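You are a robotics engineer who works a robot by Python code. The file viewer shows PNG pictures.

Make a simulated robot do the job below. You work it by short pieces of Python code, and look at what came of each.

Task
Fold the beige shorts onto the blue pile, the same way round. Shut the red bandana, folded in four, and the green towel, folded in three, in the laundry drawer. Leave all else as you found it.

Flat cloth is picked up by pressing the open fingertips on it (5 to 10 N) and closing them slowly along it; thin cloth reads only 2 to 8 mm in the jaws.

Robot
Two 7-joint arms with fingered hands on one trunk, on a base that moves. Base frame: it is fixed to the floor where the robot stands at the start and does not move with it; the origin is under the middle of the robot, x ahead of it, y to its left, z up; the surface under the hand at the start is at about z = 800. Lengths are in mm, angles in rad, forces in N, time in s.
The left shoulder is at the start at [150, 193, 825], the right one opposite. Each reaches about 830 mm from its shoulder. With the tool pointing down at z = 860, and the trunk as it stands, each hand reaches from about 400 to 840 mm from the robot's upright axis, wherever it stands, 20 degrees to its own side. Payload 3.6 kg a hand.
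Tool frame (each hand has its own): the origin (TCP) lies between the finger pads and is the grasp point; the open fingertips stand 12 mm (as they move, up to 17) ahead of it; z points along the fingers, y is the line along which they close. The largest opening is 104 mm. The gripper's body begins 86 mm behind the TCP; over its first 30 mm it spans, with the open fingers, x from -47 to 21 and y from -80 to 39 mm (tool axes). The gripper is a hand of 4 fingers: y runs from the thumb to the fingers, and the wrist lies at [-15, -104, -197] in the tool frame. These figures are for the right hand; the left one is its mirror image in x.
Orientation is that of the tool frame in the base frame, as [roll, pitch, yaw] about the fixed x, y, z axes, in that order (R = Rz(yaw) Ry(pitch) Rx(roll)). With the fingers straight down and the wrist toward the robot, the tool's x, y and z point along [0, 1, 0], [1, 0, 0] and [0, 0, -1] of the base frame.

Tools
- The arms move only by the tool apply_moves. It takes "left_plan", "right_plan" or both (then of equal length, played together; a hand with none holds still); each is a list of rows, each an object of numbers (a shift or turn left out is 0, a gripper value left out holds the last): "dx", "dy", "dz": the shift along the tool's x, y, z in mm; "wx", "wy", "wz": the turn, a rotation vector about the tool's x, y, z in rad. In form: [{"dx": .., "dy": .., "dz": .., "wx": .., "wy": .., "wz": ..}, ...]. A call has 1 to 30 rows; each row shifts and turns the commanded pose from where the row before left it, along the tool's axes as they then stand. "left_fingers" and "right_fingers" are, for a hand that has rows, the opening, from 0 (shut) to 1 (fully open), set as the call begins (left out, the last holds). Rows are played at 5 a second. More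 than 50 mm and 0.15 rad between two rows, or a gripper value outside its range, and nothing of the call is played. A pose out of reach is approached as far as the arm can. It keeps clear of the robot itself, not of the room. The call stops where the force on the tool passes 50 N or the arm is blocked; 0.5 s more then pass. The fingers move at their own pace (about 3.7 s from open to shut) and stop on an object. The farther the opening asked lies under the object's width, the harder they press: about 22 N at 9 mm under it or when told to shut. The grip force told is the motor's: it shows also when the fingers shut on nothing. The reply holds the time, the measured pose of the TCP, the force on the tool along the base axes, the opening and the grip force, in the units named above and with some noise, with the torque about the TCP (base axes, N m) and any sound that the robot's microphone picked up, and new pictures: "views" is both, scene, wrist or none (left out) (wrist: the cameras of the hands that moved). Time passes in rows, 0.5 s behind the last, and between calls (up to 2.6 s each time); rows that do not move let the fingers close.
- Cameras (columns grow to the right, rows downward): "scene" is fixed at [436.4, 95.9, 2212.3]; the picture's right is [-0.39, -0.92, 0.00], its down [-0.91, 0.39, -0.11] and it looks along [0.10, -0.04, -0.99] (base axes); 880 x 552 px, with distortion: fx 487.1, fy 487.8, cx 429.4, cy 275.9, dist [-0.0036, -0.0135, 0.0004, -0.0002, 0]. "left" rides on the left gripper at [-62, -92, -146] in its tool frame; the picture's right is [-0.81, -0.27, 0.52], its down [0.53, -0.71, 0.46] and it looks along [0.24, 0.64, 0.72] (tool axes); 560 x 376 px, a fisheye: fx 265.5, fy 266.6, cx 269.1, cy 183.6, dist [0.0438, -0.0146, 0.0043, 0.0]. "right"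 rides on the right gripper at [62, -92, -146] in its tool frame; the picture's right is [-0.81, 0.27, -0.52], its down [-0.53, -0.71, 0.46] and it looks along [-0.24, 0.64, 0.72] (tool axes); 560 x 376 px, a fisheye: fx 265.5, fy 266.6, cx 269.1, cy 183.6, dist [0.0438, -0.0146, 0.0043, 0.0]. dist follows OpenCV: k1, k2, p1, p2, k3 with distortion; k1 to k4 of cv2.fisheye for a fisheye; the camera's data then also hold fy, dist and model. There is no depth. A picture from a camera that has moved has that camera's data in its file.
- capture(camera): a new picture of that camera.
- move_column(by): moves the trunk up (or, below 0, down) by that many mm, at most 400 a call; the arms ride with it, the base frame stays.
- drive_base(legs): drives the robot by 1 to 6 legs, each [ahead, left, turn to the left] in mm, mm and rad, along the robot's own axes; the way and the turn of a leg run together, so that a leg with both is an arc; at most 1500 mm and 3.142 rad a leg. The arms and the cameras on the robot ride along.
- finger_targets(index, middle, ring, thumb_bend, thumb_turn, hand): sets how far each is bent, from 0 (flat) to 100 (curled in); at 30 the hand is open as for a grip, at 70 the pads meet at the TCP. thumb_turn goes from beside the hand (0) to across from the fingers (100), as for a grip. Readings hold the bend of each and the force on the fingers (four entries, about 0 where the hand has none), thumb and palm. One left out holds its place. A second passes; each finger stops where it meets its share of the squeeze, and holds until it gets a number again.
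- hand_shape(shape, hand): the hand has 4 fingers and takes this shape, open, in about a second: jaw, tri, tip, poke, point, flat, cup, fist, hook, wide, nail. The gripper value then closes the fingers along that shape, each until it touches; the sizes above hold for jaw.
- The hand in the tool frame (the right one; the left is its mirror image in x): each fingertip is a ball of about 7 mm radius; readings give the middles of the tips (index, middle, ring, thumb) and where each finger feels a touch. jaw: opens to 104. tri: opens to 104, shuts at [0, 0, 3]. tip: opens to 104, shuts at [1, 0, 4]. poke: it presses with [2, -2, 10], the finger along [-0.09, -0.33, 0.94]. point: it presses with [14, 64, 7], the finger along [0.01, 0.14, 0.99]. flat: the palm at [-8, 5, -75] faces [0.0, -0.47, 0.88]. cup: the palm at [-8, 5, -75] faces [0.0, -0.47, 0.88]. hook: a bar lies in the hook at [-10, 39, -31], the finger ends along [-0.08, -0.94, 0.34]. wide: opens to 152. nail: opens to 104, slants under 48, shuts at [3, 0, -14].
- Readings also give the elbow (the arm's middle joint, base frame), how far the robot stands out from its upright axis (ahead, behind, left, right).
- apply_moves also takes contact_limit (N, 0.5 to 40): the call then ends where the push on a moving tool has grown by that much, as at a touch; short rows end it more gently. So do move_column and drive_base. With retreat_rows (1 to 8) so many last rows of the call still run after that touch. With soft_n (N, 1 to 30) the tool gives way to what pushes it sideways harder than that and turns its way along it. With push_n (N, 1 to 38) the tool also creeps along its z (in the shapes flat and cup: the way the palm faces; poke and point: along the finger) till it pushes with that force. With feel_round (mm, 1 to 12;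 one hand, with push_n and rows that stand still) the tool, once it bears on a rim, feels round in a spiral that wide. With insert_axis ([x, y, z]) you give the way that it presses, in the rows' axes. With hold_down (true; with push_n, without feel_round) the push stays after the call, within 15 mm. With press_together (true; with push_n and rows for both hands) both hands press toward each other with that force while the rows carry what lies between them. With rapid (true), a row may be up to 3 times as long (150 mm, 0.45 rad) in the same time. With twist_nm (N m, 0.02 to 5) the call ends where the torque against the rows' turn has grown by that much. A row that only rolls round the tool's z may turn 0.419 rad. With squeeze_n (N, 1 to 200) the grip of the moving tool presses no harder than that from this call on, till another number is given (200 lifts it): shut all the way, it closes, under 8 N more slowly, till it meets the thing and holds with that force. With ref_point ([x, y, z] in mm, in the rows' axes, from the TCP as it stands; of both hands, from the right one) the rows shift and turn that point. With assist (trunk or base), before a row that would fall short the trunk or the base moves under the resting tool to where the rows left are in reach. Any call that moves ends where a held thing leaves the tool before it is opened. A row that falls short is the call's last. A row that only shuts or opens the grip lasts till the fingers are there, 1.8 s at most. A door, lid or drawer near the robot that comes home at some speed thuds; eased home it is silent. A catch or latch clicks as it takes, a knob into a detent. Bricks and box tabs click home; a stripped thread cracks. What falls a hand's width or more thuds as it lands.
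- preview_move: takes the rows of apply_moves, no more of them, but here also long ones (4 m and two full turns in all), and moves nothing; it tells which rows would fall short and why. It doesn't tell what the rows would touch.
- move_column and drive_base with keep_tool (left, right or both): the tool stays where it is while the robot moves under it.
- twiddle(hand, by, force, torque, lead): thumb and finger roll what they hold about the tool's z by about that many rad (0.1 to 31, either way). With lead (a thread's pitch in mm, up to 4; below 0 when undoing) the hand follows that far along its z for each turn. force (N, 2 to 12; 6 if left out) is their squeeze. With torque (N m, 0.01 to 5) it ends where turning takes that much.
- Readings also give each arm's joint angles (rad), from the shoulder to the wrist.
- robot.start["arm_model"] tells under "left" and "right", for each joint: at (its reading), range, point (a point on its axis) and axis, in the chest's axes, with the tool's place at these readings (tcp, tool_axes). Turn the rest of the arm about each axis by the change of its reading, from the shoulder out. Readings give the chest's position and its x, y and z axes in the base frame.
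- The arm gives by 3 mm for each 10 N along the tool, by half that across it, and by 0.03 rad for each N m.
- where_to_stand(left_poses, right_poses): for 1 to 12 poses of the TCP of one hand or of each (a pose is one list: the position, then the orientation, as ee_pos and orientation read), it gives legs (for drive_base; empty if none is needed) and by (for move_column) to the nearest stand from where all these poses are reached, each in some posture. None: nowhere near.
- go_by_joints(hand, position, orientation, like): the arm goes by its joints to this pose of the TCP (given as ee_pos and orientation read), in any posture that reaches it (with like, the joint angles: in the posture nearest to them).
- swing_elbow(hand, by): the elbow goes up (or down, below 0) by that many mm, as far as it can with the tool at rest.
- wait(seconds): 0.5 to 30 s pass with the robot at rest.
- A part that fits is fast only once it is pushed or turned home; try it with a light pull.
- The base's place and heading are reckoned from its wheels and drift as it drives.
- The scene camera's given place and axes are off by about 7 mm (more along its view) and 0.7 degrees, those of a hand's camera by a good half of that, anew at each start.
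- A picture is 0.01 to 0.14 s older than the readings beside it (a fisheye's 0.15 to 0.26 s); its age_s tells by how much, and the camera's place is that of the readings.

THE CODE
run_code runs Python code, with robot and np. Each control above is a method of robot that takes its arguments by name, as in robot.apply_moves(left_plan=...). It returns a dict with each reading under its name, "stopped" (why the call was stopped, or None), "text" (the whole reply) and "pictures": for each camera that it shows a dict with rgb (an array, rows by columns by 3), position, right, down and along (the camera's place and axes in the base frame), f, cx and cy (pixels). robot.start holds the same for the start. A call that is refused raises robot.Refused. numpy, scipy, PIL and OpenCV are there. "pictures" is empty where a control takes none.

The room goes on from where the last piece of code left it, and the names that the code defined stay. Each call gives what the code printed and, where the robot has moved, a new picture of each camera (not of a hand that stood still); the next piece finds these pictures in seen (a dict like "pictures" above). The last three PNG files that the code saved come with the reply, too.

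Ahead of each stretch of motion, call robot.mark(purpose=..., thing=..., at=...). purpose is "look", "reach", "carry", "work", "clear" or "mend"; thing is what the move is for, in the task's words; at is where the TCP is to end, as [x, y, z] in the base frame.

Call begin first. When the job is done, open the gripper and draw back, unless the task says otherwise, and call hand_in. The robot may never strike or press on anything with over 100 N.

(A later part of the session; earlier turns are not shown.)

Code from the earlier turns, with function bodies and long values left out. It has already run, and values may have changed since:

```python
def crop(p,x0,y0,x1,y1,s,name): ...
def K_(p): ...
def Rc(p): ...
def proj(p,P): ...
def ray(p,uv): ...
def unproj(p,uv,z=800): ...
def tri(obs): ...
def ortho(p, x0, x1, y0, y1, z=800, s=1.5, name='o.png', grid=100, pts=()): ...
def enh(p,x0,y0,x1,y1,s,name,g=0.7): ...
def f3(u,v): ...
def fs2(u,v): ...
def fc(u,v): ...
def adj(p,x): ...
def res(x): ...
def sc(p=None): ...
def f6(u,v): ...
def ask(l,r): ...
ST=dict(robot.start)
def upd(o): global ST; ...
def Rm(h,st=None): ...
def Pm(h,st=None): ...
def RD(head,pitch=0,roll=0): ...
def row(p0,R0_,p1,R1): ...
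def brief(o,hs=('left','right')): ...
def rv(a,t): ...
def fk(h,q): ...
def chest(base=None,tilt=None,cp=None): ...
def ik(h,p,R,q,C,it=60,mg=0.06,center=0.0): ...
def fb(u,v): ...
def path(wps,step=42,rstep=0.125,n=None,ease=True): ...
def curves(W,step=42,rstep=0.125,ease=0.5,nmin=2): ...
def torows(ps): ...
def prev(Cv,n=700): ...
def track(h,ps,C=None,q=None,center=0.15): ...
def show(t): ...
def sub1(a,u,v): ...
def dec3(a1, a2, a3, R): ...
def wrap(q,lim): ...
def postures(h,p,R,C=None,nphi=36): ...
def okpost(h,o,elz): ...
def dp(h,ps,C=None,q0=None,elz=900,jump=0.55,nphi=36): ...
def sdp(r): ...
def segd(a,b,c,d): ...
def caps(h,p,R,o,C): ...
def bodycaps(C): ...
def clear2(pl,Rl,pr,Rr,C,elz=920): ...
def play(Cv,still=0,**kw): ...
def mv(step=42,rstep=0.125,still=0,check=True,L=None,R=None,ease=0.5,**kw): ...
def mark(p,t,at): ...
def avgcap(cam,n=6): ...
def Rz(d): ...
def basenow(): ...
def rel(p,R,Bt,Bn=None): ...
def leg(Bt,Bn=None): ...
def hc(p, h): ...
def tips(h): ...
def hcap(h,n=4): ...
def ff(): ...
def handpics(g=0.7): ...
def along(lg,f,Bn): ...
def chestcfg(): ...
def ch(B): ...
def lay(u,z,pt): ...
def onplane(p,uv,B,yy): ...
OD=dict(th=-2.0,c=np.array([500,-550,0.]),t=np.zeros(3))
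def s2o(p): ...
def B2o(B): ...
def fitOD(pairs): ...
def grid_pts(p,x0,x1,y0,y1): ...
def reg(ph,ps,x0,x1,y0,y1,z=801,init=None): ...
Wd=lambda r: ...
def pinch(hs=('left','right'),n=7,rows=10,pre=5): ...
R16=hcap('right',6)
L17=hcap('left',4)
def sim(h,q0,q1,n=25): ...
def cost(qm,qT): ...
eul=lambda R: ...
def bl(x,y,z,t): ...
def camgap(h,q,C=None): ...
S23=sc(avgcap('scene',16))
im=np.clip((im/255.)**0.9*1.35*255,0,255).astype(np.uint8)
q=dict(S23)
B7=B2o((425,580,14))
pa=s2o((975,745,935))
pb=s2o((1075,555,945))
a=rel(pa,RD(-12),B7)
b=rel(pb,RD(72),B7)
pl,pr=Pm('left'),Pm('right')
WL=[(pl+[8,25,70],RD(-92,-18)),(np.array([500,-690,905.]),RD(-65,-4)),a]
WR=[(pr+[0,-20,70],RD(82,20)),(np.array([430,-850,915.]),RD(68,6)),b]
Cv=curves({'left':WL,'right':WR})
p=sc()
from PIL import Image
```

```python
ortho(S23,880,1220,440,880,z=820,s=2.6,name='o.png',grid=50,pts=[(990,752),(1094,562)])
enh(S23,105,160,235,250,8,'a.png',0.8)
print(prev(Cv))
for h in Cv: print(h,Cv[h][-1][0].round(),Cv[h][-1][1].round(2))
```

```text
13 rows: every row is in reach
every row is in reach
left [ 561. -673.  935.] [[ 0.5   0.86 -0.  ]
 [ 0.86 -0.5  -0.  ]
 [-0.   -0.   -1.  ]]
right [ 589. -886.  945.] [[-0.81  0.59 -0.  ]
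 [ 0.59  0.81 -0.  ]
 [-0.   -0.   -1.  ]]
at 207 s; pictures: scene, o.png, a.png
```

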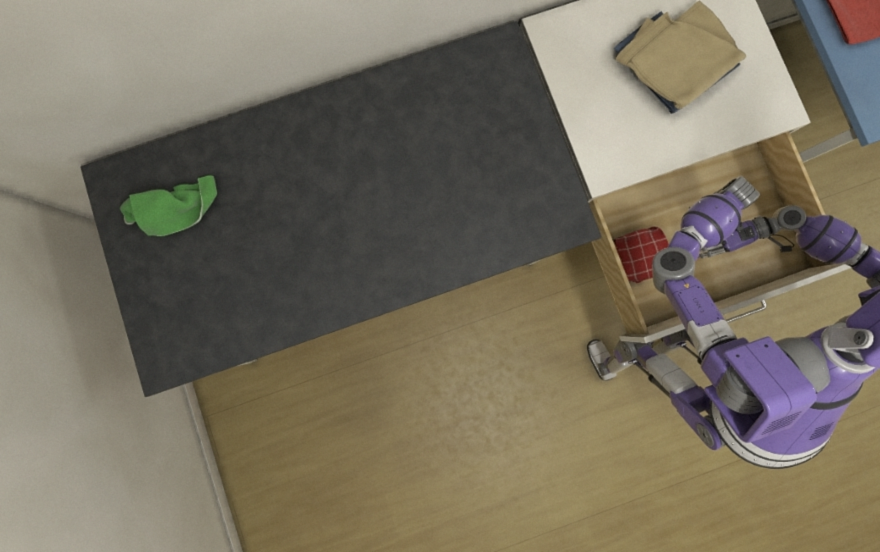

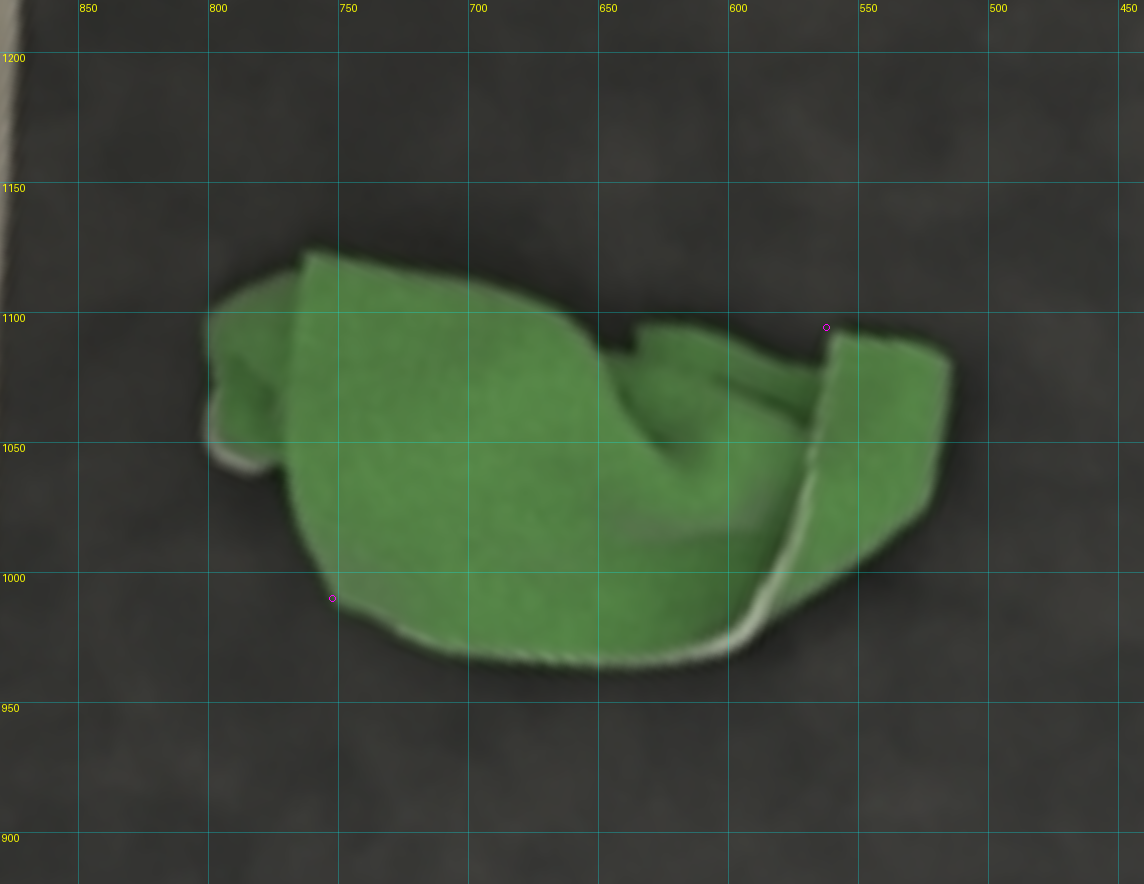

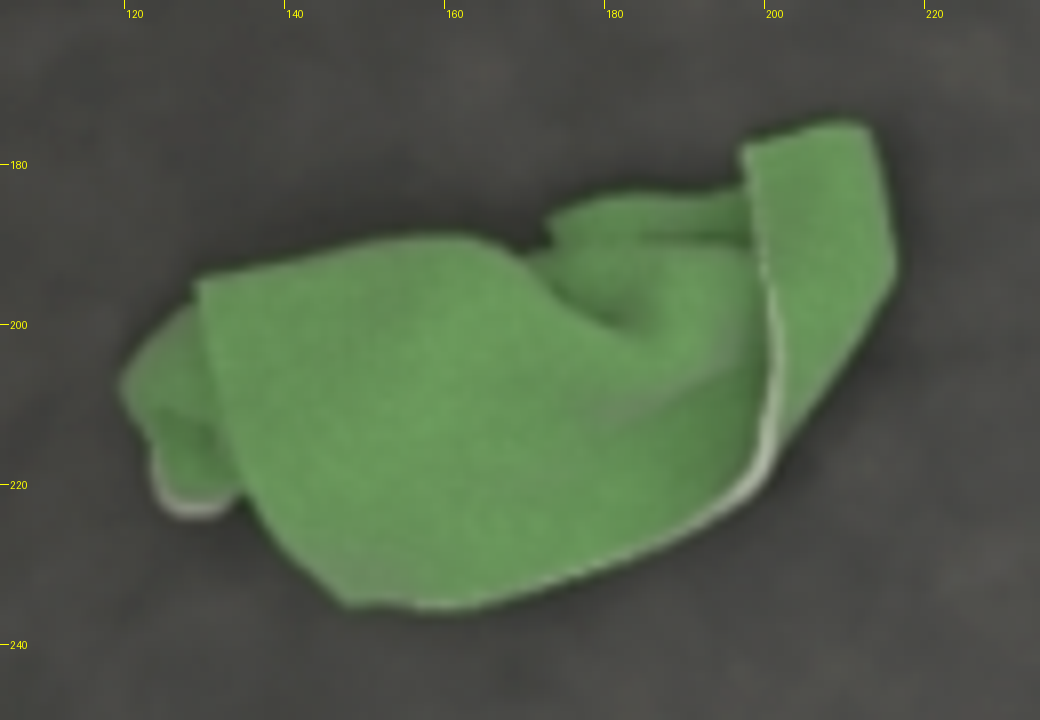

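```python
for h in Cv: print(h,[c[0].round().tolist() for c in Cv[h]])
mark('reach','green towel',pa)
o=play(Cv,left_fingers=0.45,right_fingers=0.45)
```

```text
left [[413.0, -778.0, 761.0], [414.0, -773.0, 779.0], [418.0, -760.0, 816.0], [426.0, -746.0, 843.0], [441.0, -729.0, 863.0], [460.0, -714.0, 880.0], [480.0, -701.0, 893.0], [497.0, -691.0, 903.0], [511.0, -686.0, 912.0], [524.0, -681.0, 920.0], [536.0, -678.0, 927.0], [547.0, -675.0, 932.0], [557.0, -674.0, 935.0], [561.0, -673.0, 935.0]]
right [[309.0, -759.0, 762.0], [309.0, -763.0, 780.0], [309.0, -772.0, 816.0], [312.0, -786.0, 845.0], [331.0, -802.0, 868.0], [360.0, -819.0, 887.0], [392.0, -835.0, 901.0], [425.0, -848.0, 913.0], [453.0, -858.0, 922.0], [482.0, -866.0, 930.0], [512.0, -874.0, 937.0], [542.0, -880.0, 942.0], [573.0, -885.0, 945.0], [589.0, -886.0, 945.0]]
t 210.7 stopped: None | base [-12.1, -637.3, -0.11] chest [33.4, -642.7, 1203.4]
  left [561.6, -674.3, 936.5] [3.14, -0.004, 1.042] F [0.1, 0.1, 0.1] w 45.8 g 0.0 q [1.42, 0.42, -0.94, 1.7, 0.69, -1.39, 0.55] el [335.0, -375.0, 1042.0]
  right [589.4, -887.3, 944.4] [-3.142, -0.005, 2.51] F [-0.3, 0.0, 0.5] w 46.5 g 0.1 q [1.52, 0.59, -0.77, 1.17, 1.41, -1.33, -0.71] el [259.0, -1020.0, 1084.0]
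  # left joints allow a turn about the tool's z of: [1.745, -2.269]
  # right joints allow a turn about the tool's z of: [2.967, -0.524]
at 211 s; pictures: scene, right, left
```

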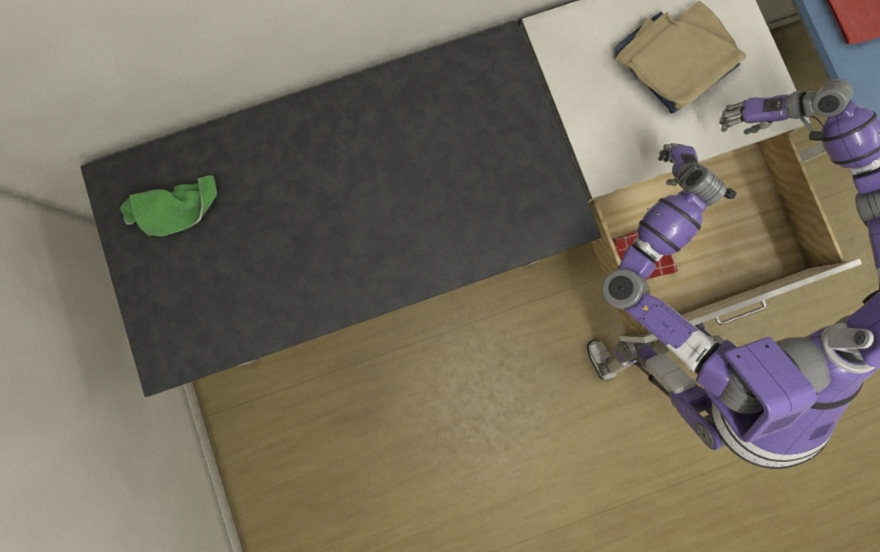

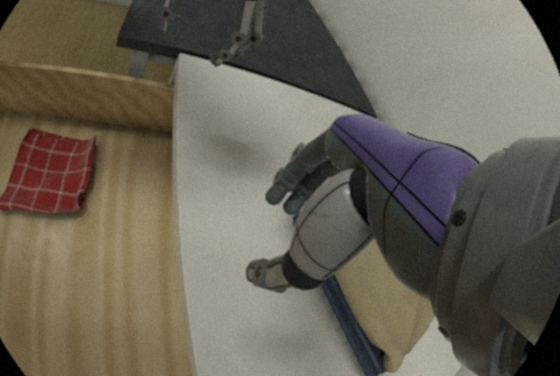

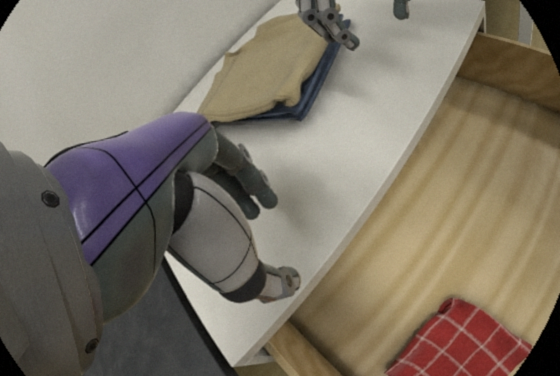

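```python
Bn=basenow();print(Bn, {k:v for k,v in ST.items() if k.startswith('stands')})
d=Rz(Bn[2])@np.array([0,420,0.]);Bm=(Bn[0]+d[0],Bn[1]+d[1],Bn[2])
l2=leg(B7,Bm);print(Bm,l2)
mark('reach','green towel',pa)
o=robot.drive_base(legs=[[0,420,0],l2]);brief(o)
```

```text
(-12.1, -637.3, np.float64(-6.302535746439055)) {'stands out': [690.0, 260.0, 370.0, 430.0]}
(np.float64(34.00688635161342), np.float64(-219.83843885818726), np.float64(-6.302535746439055)) [472.3318519158806, 773.4795197167473, 0.3176941809873252]
t 221.8 stopped: None | base [462.7, 573.9, 0.198] chest [504.5, 583.4, 1203.4]
  left [1017.2, 712.8, 936.2] [3.14, -0.005, 1.347] F [-0.1, 0.3, 0.3] w 45.8 g 0.0 q [1.42, 0.42, -0.94, 1.7, 0.69, -1.39, 0.55] el [711.0, 930.0, 1042.0]
  right [1108.0, 518.2, 944.8] [3.14, -0.002, 2.817] F [-0.3, 0.0, 0.4] w 46.5 g 0.1 q [1.52, 0.6, -0.77, 1.17, 1.4, -1.33, -0.71] el [834.0, 292.0, 1084.0]
at 222 s; pictures: scene, right, left
```

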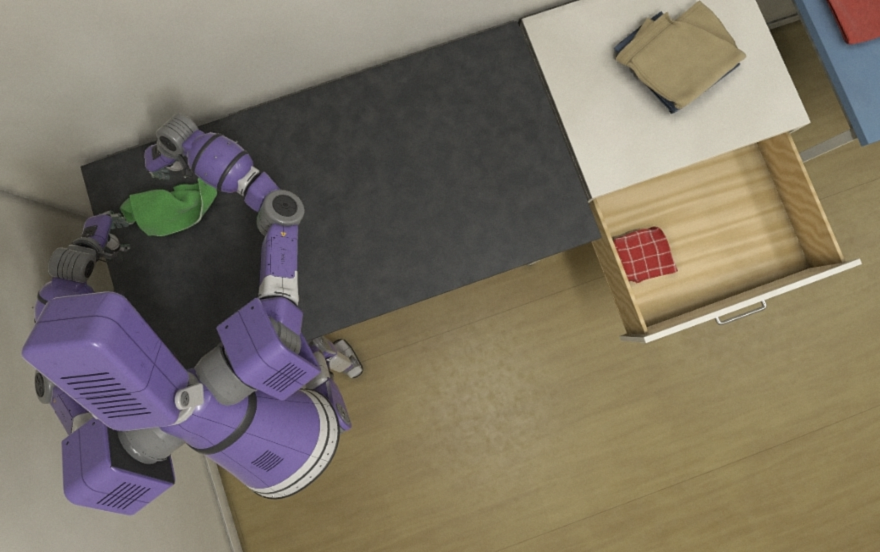

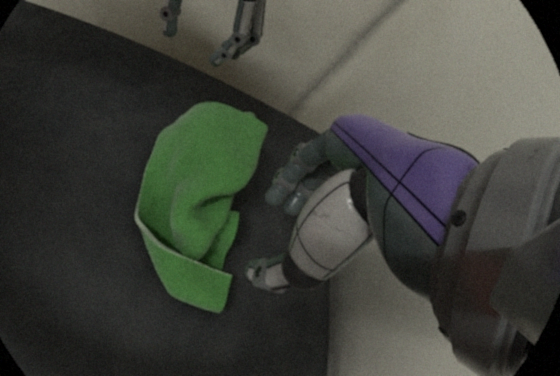

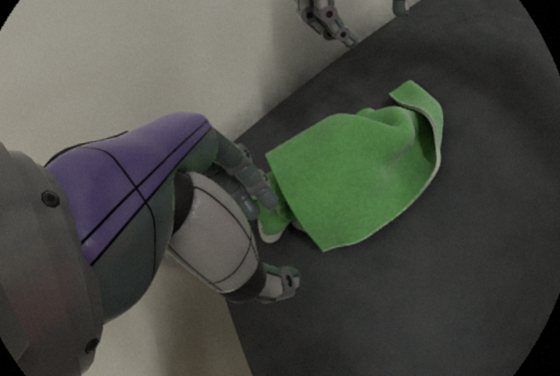

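```python
HL=hcap('left',8);HR=hcap('right',8)
enh(HL,240,60,460,270,5,'a.png',0.7);enh(HR,110,85,300,325,5,'b.png',0.7)
```

```text
at 222 s; pictures: a.png, b.png
```

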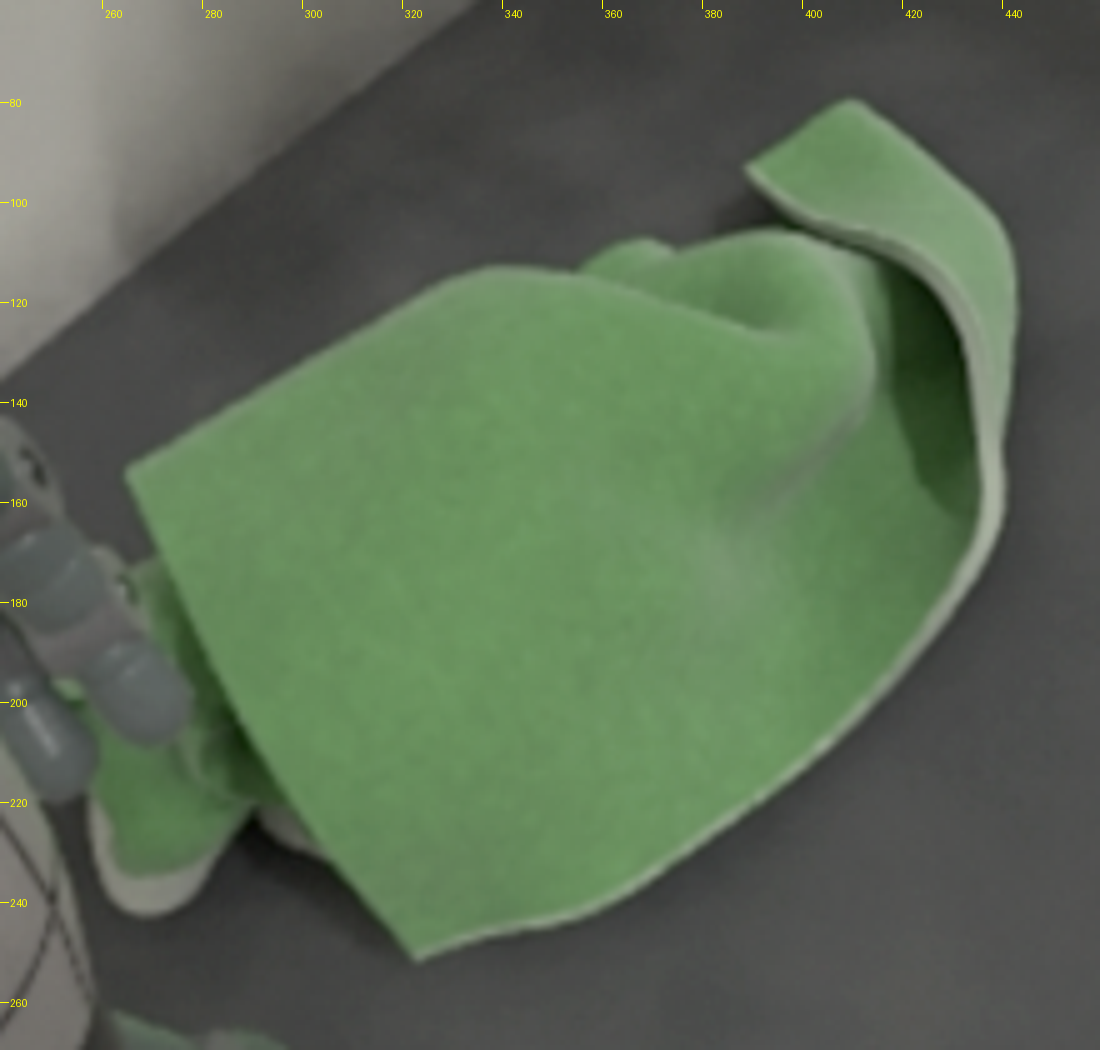

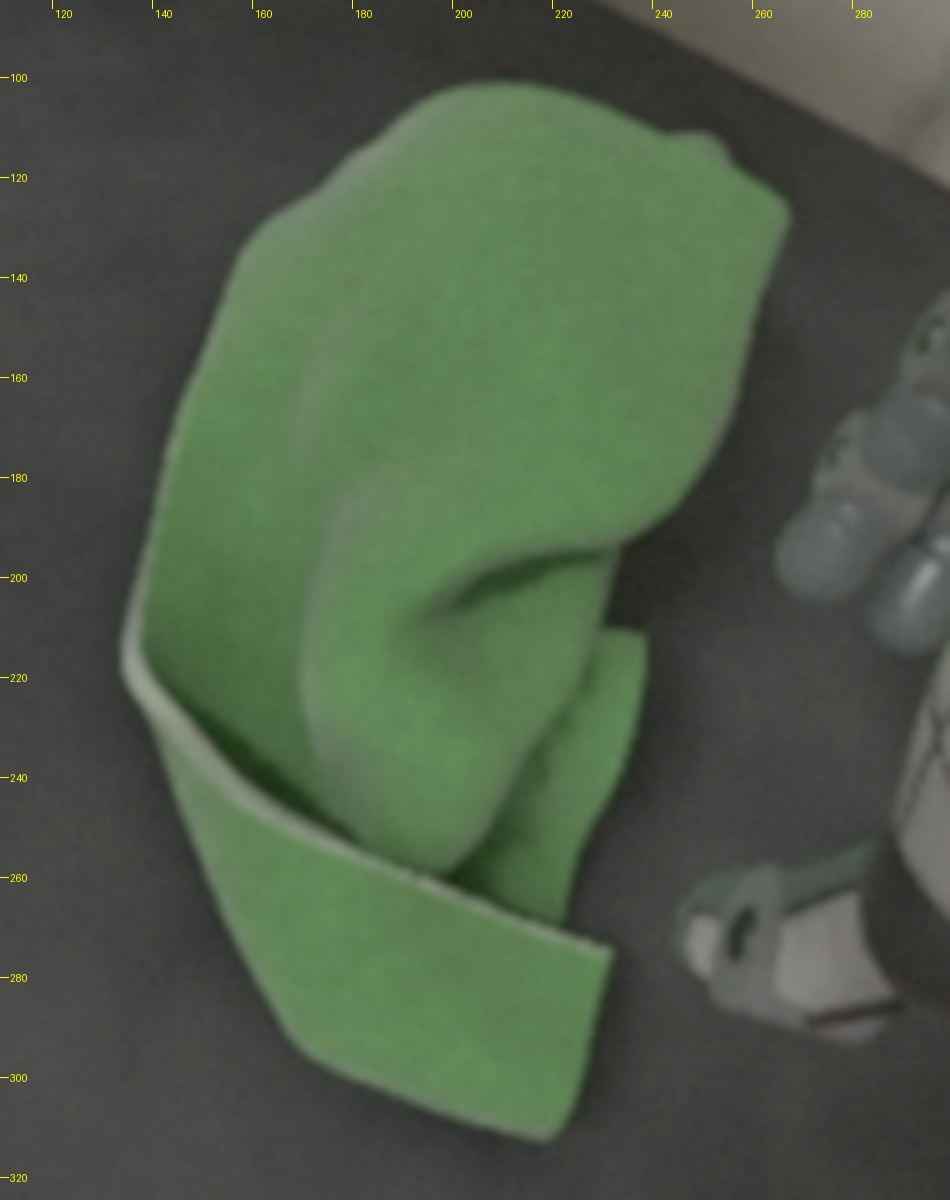

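```python
for n,a,b in [('B',(388.5,93),(231.5,274.5)),('Bfold',(410,79.5),(220,311.5)),('farleft',(264.5,154),(267.5,127)),('Bfold2',(440,104),(170,295)),('hembend',(438,160),(135,215))]:
    X,r=tri([(HL,a),(HR,b)]);print(n,X.round(1),r)
for z in (803,810,820,830,840):
    A=unproj(HL,[(323,251.5)],z)[0];print(z,A.round(1),proj(HR,A)[0].round(1), 'scene',unproj(S23,[(147.6,234.8)],z)[0].round(1))
for n,uv in [('B',(196.8,177.8)),('Bfold',(212.8,175.2)),('farleft',(128.6,194.6))]:
    print(n,[unproj(S23,[uv],z)[0].round(1) for z in (810,830,850)])
# dense stereo by plane sweep for the hem
print(HL['position'],HR['position'])
```

```text
B [1129.6  511.8  828.7] [array([-1.2, -0.5]), array([-1.5,  0.5])]
Bfold [1122.8  472.3  823.3] [array([0.2, 0.1]), array([ 0.3, -0.1])]
farleft [1140.8  683.3  885.5] [array([-1.1, -0.6]), array([-1. ,  0.5])]
Bfold2 [1068.6  482.5  817.8] [array([-1. , -0.3]), array([-1.2,  0.4])]
hembend [1018.2  553.5  828.5] [array([-1.4, -0.5]), array([-1.5,  0.3])]
803 [1044.3  708.5  803. ] [178.8 127.1] scene [995.8 758.7 803. ]
810 [1041.   707.5  810. ] [177.8 123.8] scene [993.  755.4 810. ]
820 [1036.4  706.2  820. ] [176.4 118.8] scene [989.1 750.7 820. ]
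830 [1031.8  704.9  830. ] [175.  113.6] scene [985.1 746.  830. ]
840 [1027.2  703.6  840. ] [173.5 108.1] scene [981.1 741.3 840. ]
B [array([1097.6,  563.9,  810. ]), array([1088.2,  557.2,  830. ]), array([1078.7,  550.6,  850. ])]
Bfold [array([1086.6,  517.4,  810. ]), array([1077.3,  511.4,  830. ]), array([1067.9,  505.4,  850. ])]
farleft [array([1128.7,  767.8,  810. ]), array([1118.7,  758.3,  830. ]), array([1108.8,  748.7,  850. ])]
[ 916.45764774  671.70486363 1080.83911311] [1019.24408445  448.06932181 1093.0782352 ]
at 222 s; pictures: none, as the robot has not moved
```

```python
X,r=tri([(HL,(368,107.5)),(HR,(237,212))]);print('underfold',X.round(1),r)
for z in (803,810,820):
    print(z,'under edge R',unproj(HR,[(222,268),(226,250),(237,228)],z).round(0).tolist(),'underhem L',unproj(HL,[(290,222),(305,231),(270,242)],z).round(0).tolist())
a=ortho(HL,980,1200,440,780,z=828,s=2.2,name='a.png',grid=20)
b=ortho(HR,980,1200,440,780,z=828,s=2.2,name='b.png',grid=20)
I=Image.new('RGB',(748,484*2));I.paste(Image.open('a.png'),(0,0));I.paste(Image.open('b.png'),(0,484));I=I.point(lambda v:255*(v/255)**0.7);I.save('o.png')
import os
for f in ('a.png','b.png'): os.remove(f)
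```

```text
underfold [1110.4  564.6  865.9] [array([-5.7, -2.8]), array([-6.6,  2.1])]
803 under edge R [[1130.0, 525.0, 803.0], [1133.0, 548.0, 803.0], [1146.0, 580.0, 803.0]] underhem L [[1105.0, 719.0, 803.0], [1081.0, 711.0, 803.0], [1102.0, 755.0, 803.0]]
810 under edge R [[1127.0, 523.0, 810.0], [1130.0, 546.0, 810.0], [1143.0, 577.0, 810.0]] underhem L [[1100.0, 718.0, 810.0], [1076.0, 710.0, 810.0], [1098.0, 753.0, 810.0]]
820 under edge R [[1123.0, 520.0, 820.0], [1127.0, 542.0, 820.0], [1139.0, 572.0, 820.0]] underhem L [[1094.0, 716.0, 820.0], [1070.0, 708.0, 820.0], [1091.0, 750.0, 820.0]]
at 222 s; pictures: o.png
```

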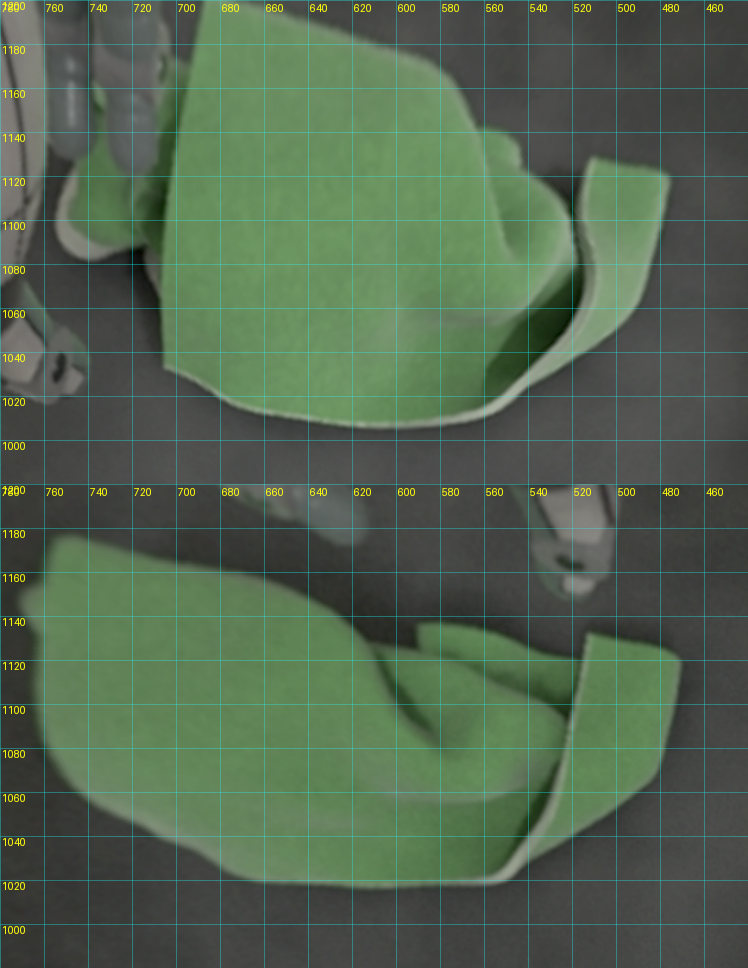

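```python
fitOD([((1088.7,557.5),(1129.6,511.8)),((1080.4,513.4),(1122.8,472.3)),((1091,732),(1140.8,683.3))])
def s2cam(p):
    q=dict(p);M=Rz(OD['th']);q['position']=s2o(p['position'])
    for k in ('right','down','along'): q[k]=M@np.array(p[k])
    return q
S23o=s2cam(S23)
print(tri([(S23o,(172.7,187)),(HR,(237.5,211))]))
print(tri([(S23o,(147.6,234.8)),(HL,(323,251.5))]))
print(tri([(S23o,(128,223.5)),(HL,(269,242))]))
for hd,pt in [(85,-30),(85,-20),(75,-25),(65,-25),(85,0)]:
    Cv=curves({'left':[((1025,690,870),RD(-20,15)),((1032,690,815),RD(-20,15))],'right':[((1115,512,885),RD(hd,pt)),((1115,508,825),RD(hd,pt))]});print(hd,pt);prev(Cv,400)
```

```text
OD -2.37 [1087.  601.] [ 44. -45.] [[2.0, 0.0], [-2.0, -4.0], [-0.0, 3.0]]
(array([1125.10804255,  578.65147913,  850.34889203]), [array([0.1, 0.1]), array([ 0.2, -0.1])])
(array([1034.75202178,  705.49180656,  827.56356543]), [array([0.4, 0.5]), array([-1.2, -1.1])])
(array([1101.3067835 ,  755.5561955 ,  806.48194356]), [array([0.1, 0. ]), array([-0.2, -0. ])])
85 -30
8 rows: every row is in reach
85 -20
6 rows: every row is in reach
75 -25
6 rows: every row is in reach
65 -25
7 rows: every row is in reach
85 0
5 rows: every row is in reach
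at 222 s; pictures: scene
```

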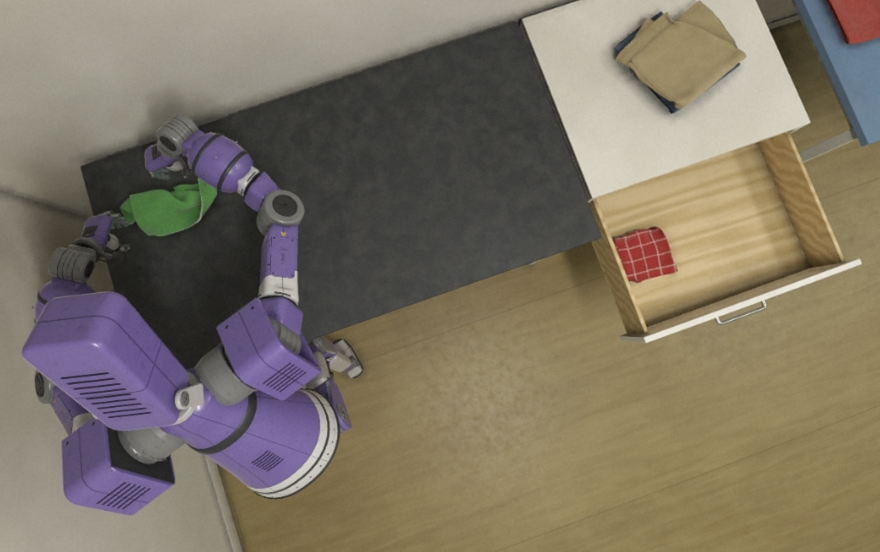

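```python
Cv=curves({'left':[((1018,697,872),RD(-18,25)),((1025,694,825),RD(-18,25))],'right':[((1135,515,880),RD(35,-30)),((1135,515,828),RD(35,-30))]});t=prev(Cv)
if 'fall short' not in t:
    mark('reach','green towel',(1025,694,825))
    mv(L=[((1018,697,872),RD(-18,25))],R=[((1135,515,880),RD(35,-30))],left_fingers=0.4,right_fingers=0.4,still=1)
    HL2=hcap('left',8);HR2=hcap('right',8)
    enh(HL2,220,50,500,320,4,'a.png',0.7);enh(HR2,110,50,330,330,4,'b.png',0.7)
```

```text
9 rows: right hand would fall short: row 8, 9 (row 8: the arm is stretched; short by 36.0 mm and 0.035 rad; the last pose is in reach with the trunk moved by -50.0 mm; with assist the robot looks for a place from which the rows are in reach)
at 222 s; pictures: scene
```

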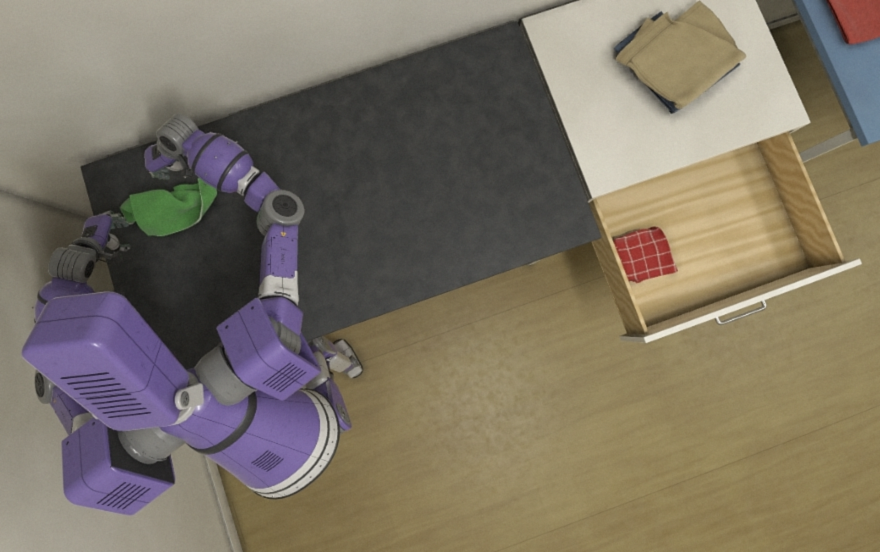

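```python
print([s2o((478+0.0595*(y+465),y)).round() for y in (400,580,750,884)],basenow())
for hd,pt in [(35,-20),(45,-22),(50,-25),(55,-25),(45,-18),(60,-30)]:
    u=np.array([np.cos(np.radians(hd)),np.sin(np.radians(hd)),0]);Bp=np.array([1129.6,511.8,0])
    Cv=curves({'right':[(Bp+2*u+[0,0,880],RD(hd,pt)),(Bp+2*u+[0,0,826],RD(hd,pt)),(Bp-14*u+[0,0,826],RD(hd,pt))]},step=20);print(hd,pt,end=' ');prev(Cv,200)
```

```text
[array([566., 378.,   0.]), array([584., 557.,   0.]), array([601., 727.,   0.]), array([615., 860.,   0.])] (462.7, 573.9, np.float64(11.344564343590301))
35 -20 11 rows: every row is in reach
45 -22 10 rows: every row is in reach
50 -25 10 rows: every row is in reach
55 -25 9 rows: every row is in reach
45 -18 9 rows: every row is in reach
60 -30 9 rows: right hand would fall short: row 6, 7 (row 6: the arm is stretched; short by 10.0 mm and 0.0 rad; the last pose is in reach with the trunk moved by -50.0 mm; with assist the robot looks for a place fr
at 222 s; pictures: scene
```

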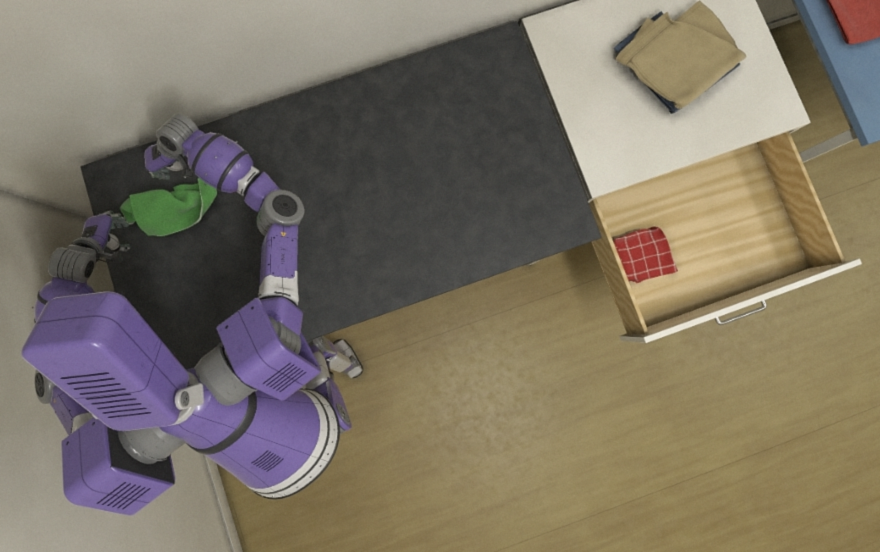

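```python
mark('reach','green towel',(1025,694,825))
mv(L=[((1018,697,872),RD(-18,25))],R=[((1132,514,880),RD(40,-21))],left_fingers=0.4,right_fingers=0.42,still=1)
HL2=hcap('left',8);HR2=hcap('right',8)
enh(HL2,220,50,500,320,4,'a.png',0.7);enh(HR2,110,50,330,330,4,'b.png',0.7)
```

```text
7 rows: every row is in reach
t 223.7 stopped: None | base [462.8, 574.0, 0.198] chest [504.9, 583.8, 1203.4]
  left [1017.9, 697.7, 871.9] [2.709, 0.003, 1.257] F [-0.5, 0.2, 0.2] w 41.6 g 0.1 q [1.06, 0.53, -0.93, 1.82, 0.26, -0.79, 0.61] el [628.0, 946.0, 974.0]
  right [1131.9, 514.6, 880.0] [-2.773, 0.0, 2.272] F [-0.1, 0.4, 0.5] w 44.4 g 0.0 q [1.64, 0.37, -0.96, 0.8, 1.05, -1.36, -0.2] el [857.0, 367.0, 1099.0]
  # left joints allow a turn about the tool's z of: [0.698, -2.443]
  # right joints allow a turn about the tool's z of: [1.396, -0.175]
at 224 s; pictures: scene, right, left, a.png, b.png
```

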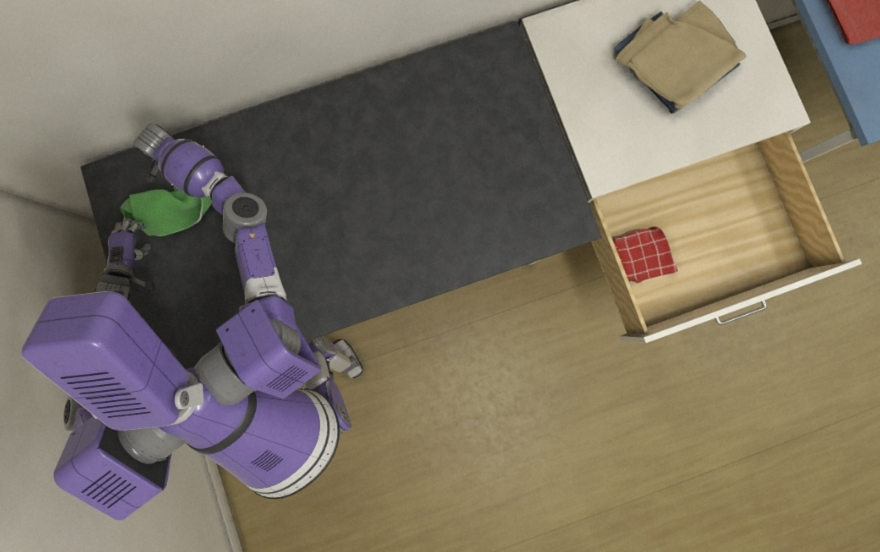

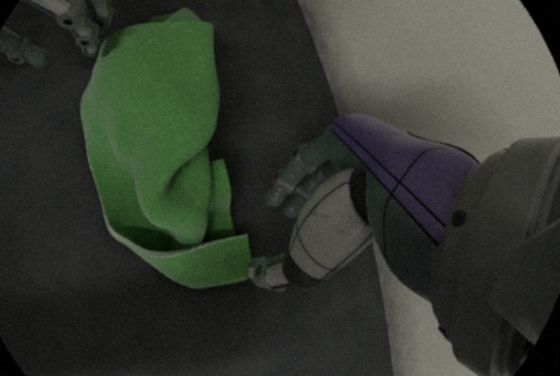

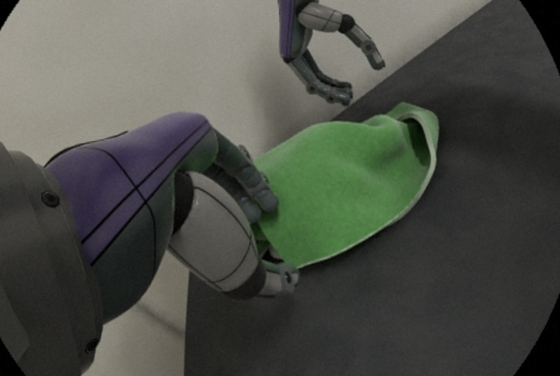

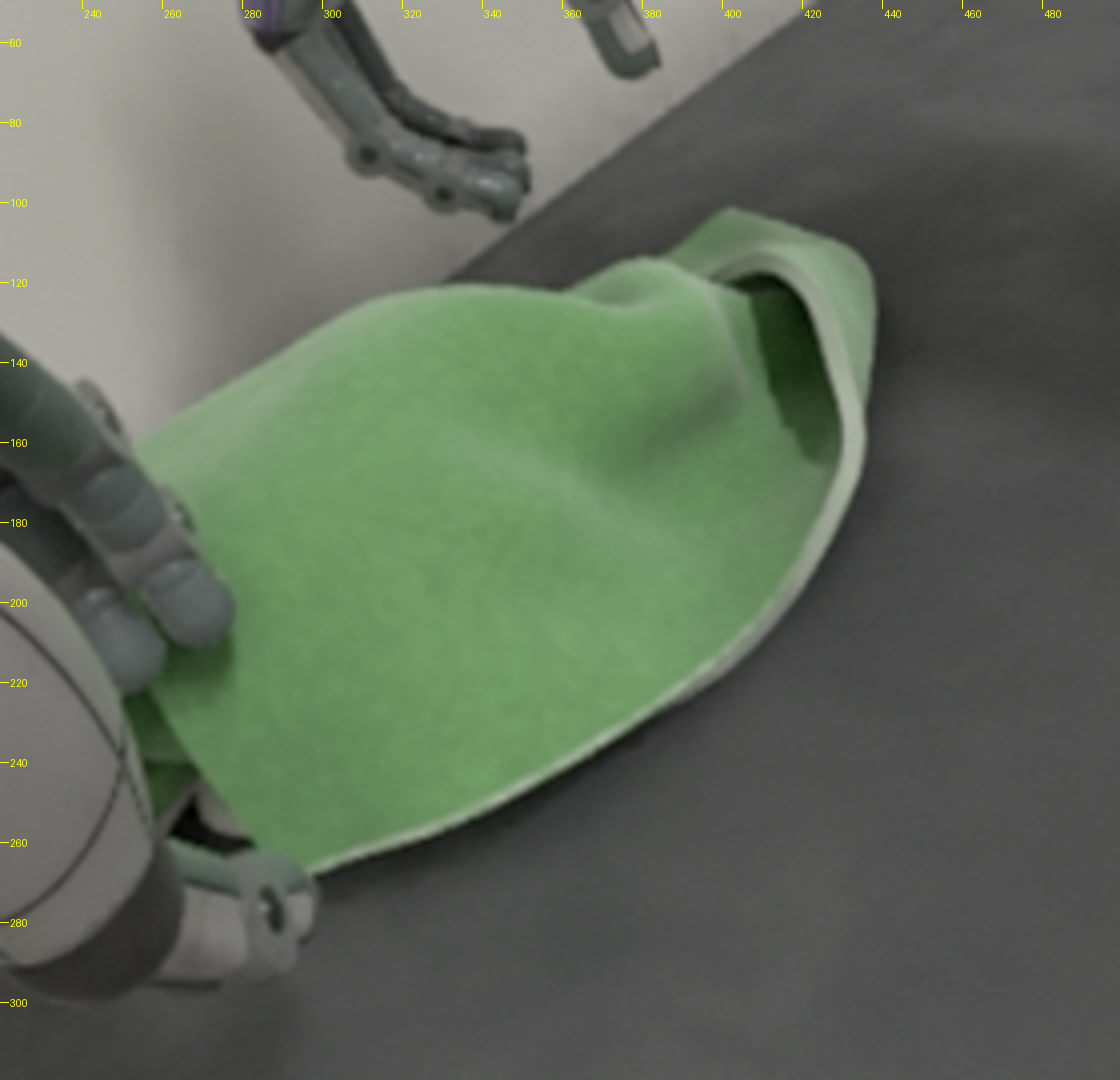

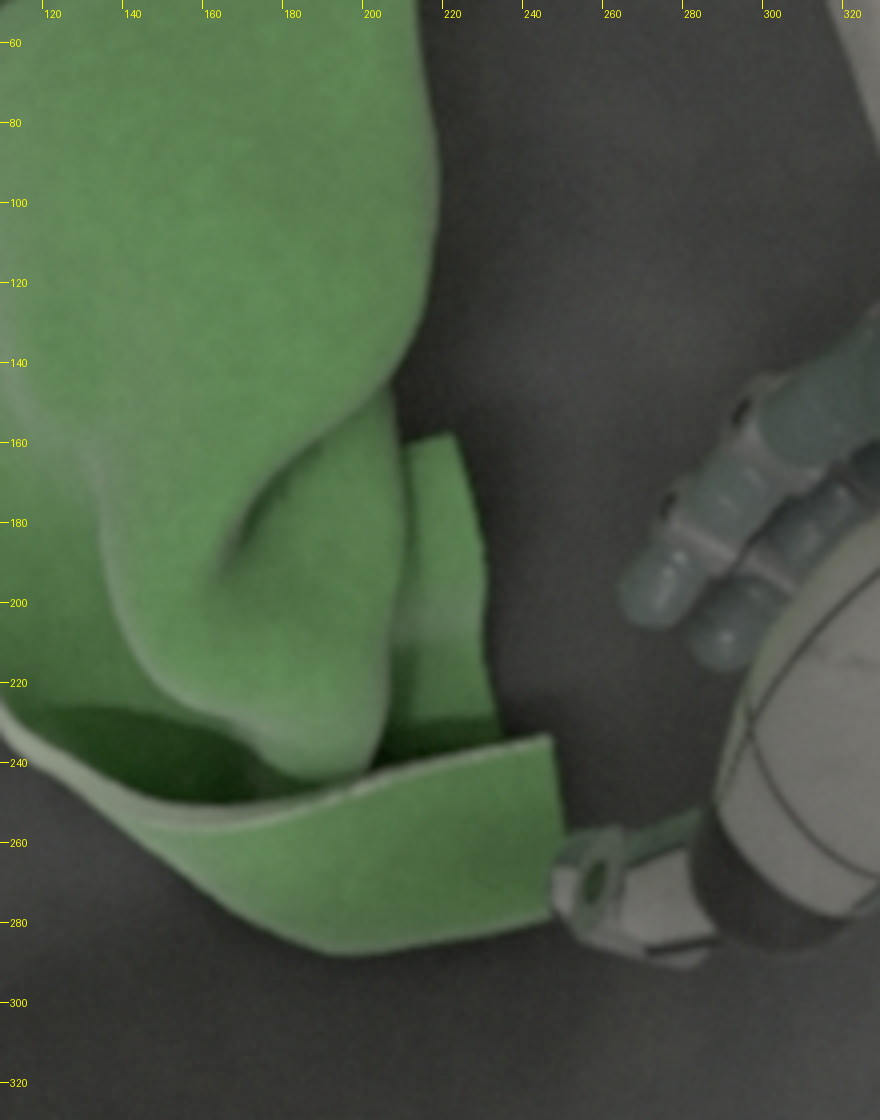

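```python
print('A',tri([(HL,(323,251.5)),(HL2,(289,270))]))
print('underhem',tri([(HL,(290,222)),(HL2,(268,249))]))
print('B',tri([(HR,(231.5,274.5)),(HR2,(247,233.5))]))
print('B',tri([(HL,(388.5,93)),(HR2,(247,233.5))]))
print('underfold',tri([(HR,(237.5,211)),(HR2,(222.5,158))]))
print('Bfold',tri([(HL,(410,79.5)),(HL2,(402.5,101.5))]))
# hem curve: match left pictures along epipolar lines
from scipy.interpolate import interp1d
h1=np.array([(323,251.5),(335,247),(350,244),(365,237),(380,226),(400,212),(415,198),(428,183),(437,168)],float)
h2=np.array([(289,270),(298,267.5),(320,260),(340,252),(360,241),(380,230),(400,217),(413,204),(424,186),(432,168),(433,155)],float)
t2=np.linspace(0,len(h2)-1,600);H2=interp1d(np.arange(len(h2)),h2,axis=0)(t2)
for u in h1:
    zs=np.arange(795,870,0.5);X=np.array([unproj(HL,[u],z)[0] for z in zs]);uv=proj(HL2,X);d=np.linalg.norm(uv[:,None]-H2[None],axis=2).min(1);i=d.argmin();print(u,X[i].round(1),d[i].round(2))
print(tips('left'),tips('right'))
```

```text
A (array([1034.0549172 ,  706.36779128,  825.16173142]), [array([-0.6,  0.5]), array([ 0.8, -0.6])])
underhem (array([1099.71652836,  717.20255562,  810.85009945]), [array([ 0.2, -0.2]), array([-0.3,  0.2])])
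B (array([1131.64339857,  512.6464581 ,  828.38231901]), [array([0.2, 0.1]), array([-0.3, -0. ])])
B (array([1131.28771102,  511.0171497 ,  825.9834903 ]), [array([-1.3,  0.1]), array([-0.8,  1.8])])
underfold (array([1126.18196308,  578.79013239,  849.4691392 ]), [array([0.8, 0.4]), array([-1.2, -0. ])])
Bfold (array([1121.20610765,  475.30648152,  826.07418851]), [array([-0.5,  0.2]), array([ 0.5, -0.4])])
[323.  251.5] [1034.8  705.7  823.5] 0.11
[335. 247.] [1031.2  693.2  820. ] 0.11
[350. 244.] [1022.   679.2  821. ] 0.17
[365. 237.] [1017.9  663.   817.5] 0.17
[380. 226.] [1018.   643.3  811. ] 0.1
[400. 212.] [1015.8  616.7  805. ] 0.12
[415. 198.] [1016.   593.3  802. ] 0.05
[428. 183.] [1014.1  573.4  810.5] 0.11
[437. 168.] [1014.5  557.4  820.5] 0.1
[[1042.15970785  683.6500874   880.05944428]
 [1046.66572954  699.9566809   880.43464674]
 [1051.80284429  715.53921704  882.84392456]
 [ 994.5484041   705.65186513  857.09456823]] [[1147.23543561  536.44819808  866.06369291]
 [1157.99385644  523.2826693   865.63330554]
 [1170.45353102  511.16095474  869.47915337]
 [1108.74384891  495.70254165  888.11225829]]
at 224 s; pictures: none, as the robot has not moved
```

```python
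e1=np.array([(323,251.5),(310,235),(300,222),(290,205),(280,186)],float)
e2=np.array([(289,270),(283,261),(275,250),(268,240),(258,222),(250,208)],float)
E2=interp1d(np.arange(len(e2)),e2,axis=0)(np.linspace(0,len(e2)-1,400))
for u in e1:
    zs=np.arange(795,900,0.5);X=np.array([unproj(HL,[u],z)[0] for z in zs]);uv=proj(HL2,X);d=np.linalg.norm(uv[:,None]-E2[None],axis=2).min(1);i=d.argmin();print(u,X[i].round(1),d[i].round(2),zs[d<1][[0,-1]] if (d<1).any() else '')
TL_=(tips('left')-Pm('left'))@Rm('left');TR_=(tips('right')-Pm('right'))@Rm('right');print(TL_.round(1),TR_.round(1))
A_=np.array([1034.5,706,0]);B_=np.array([1131.5,512.3,0])
def U(h): return np.array([np.cos(np.radians(h)),np.sin(np.radians(h)),0])
for hd,pt,ro in [(-50,36,0),(-50,36,15),(-50,36,-15)]:
    R=RD(hd,pt,ro);p=A_+U(hd)*20+[0,0,828];print(hd,pt,ro,(p+TL_@R.T).round(0).tolist())
R=RD(40,-21);p=B_-U(40)*17+[0,0,829];print((p+TR_@R.T).round(0).tolist())
```

```text
[323.  251.5] [1004.2  697.   890. ] 0.03 [881.  898.5]
[310. 235.] [1027.3  698.2  882.5] 0.02 [872.  893.5]
[300. 222.] [1045.5  698.5  880. ] 0.04 [866. 888.]
[290. 205.] [1072.9  697.1  872.5] 3.03 
[280. 186.] [1118.9  695.3  851. ] 7.76 
[[ -5.9  28.3   4.1]
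 [ 11.   27.8   3.4]
 [ 27.4  28.9   1.2]
 [  0.4 -28.6   3.1]] [[  6.8  29.1   3.7]
 [-10.2  29.    4.2]
 [-27.5  29.2  -0. ]
 [  0.5 -30.8   3.2]]
-50 36 0 [[1059.0, 668.0, 841.0], [1072.0, 679.0, 842.0], [1084.0, 690.0, 844.0], [1034.0, 707.0, 809.0]]
-50 36 15 [[1061.0, 668.0, 840.0], [1071.0, 681.0, 844.0], [1081.0, 693.0, 850.0], [1034.0, 708.0, 809.0]]
-50 36 -15 [[1058.0, 668.0, 843.0], [1072.0, 677.0, 839.0], [1086.0, 686.0, 838.0], [1033.0, 707.0, 809.0]]
[[1134.0, 523.0, 815.0], [1145.0, 510.0, 815.0], [1157.0, 498.0, 819.0], [1095.0, 483.0, 837.0]]
at 224 s; pictures: none, as the robot has not moved
```

```python
RA=RD(-52,36,12);RB=RD(36,-20);uA=U(-52);uB=U(36)
zA=830.;zB=830.5
mark('reach','green towel',A_+uA*23+[0,0,zA])
mv(L=[(A_+uA*0+[0,0,850],RD(-44,34,9)),(A_+uA*5+[0,0,zA+1],RA),(A_+uA*23+[0,0,zA],RA)],
   R=[(B_-uB*4+[0,0,852],RD(37,-20)),(B_-uB*7+[0,0,zB+1],RB),(B_-uB*23+[0,0,zB],RB)],step=14,rstep=0.1,still=1,left_fingers=0.44,right_fingers=0.42)
HL3,HR3=handpics()
```

```text
9 rows: every row is in reach
t 226.1 stopped: None | base [462.8, 574.1, 0.198] chest [504.9, 583.9, 1203.4]
  left [1049.4, 687.9, 830.1] [2.5, -0.173, 0.786] F [-0.7, 0.4, 0.1] w 45.1 g 0.1 q [1.47, 0.59, -1.6, 1.37, 0.69, 0.14, 0.28] el [685.0, 969.0, 1051.0]
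  right [1113.4, 498.9, 830.4] [-2.793, -0.002, 2.2] F [-0.2, 0.4, 0.6] w 44.4 g 0.0 q [1.5, 0.45, -0.95, 0.95, 1.0, -1.29, -0.08] el [839.0, 339.0, 1065.0]
  # left joints allow a turn about the tool's z of: [4.712, -1.222]
  # right joints allow a turn about the tool's z of: [1.571, -0.349]
at 226 s; pictures: scene, right, left, a.png, b.png
```

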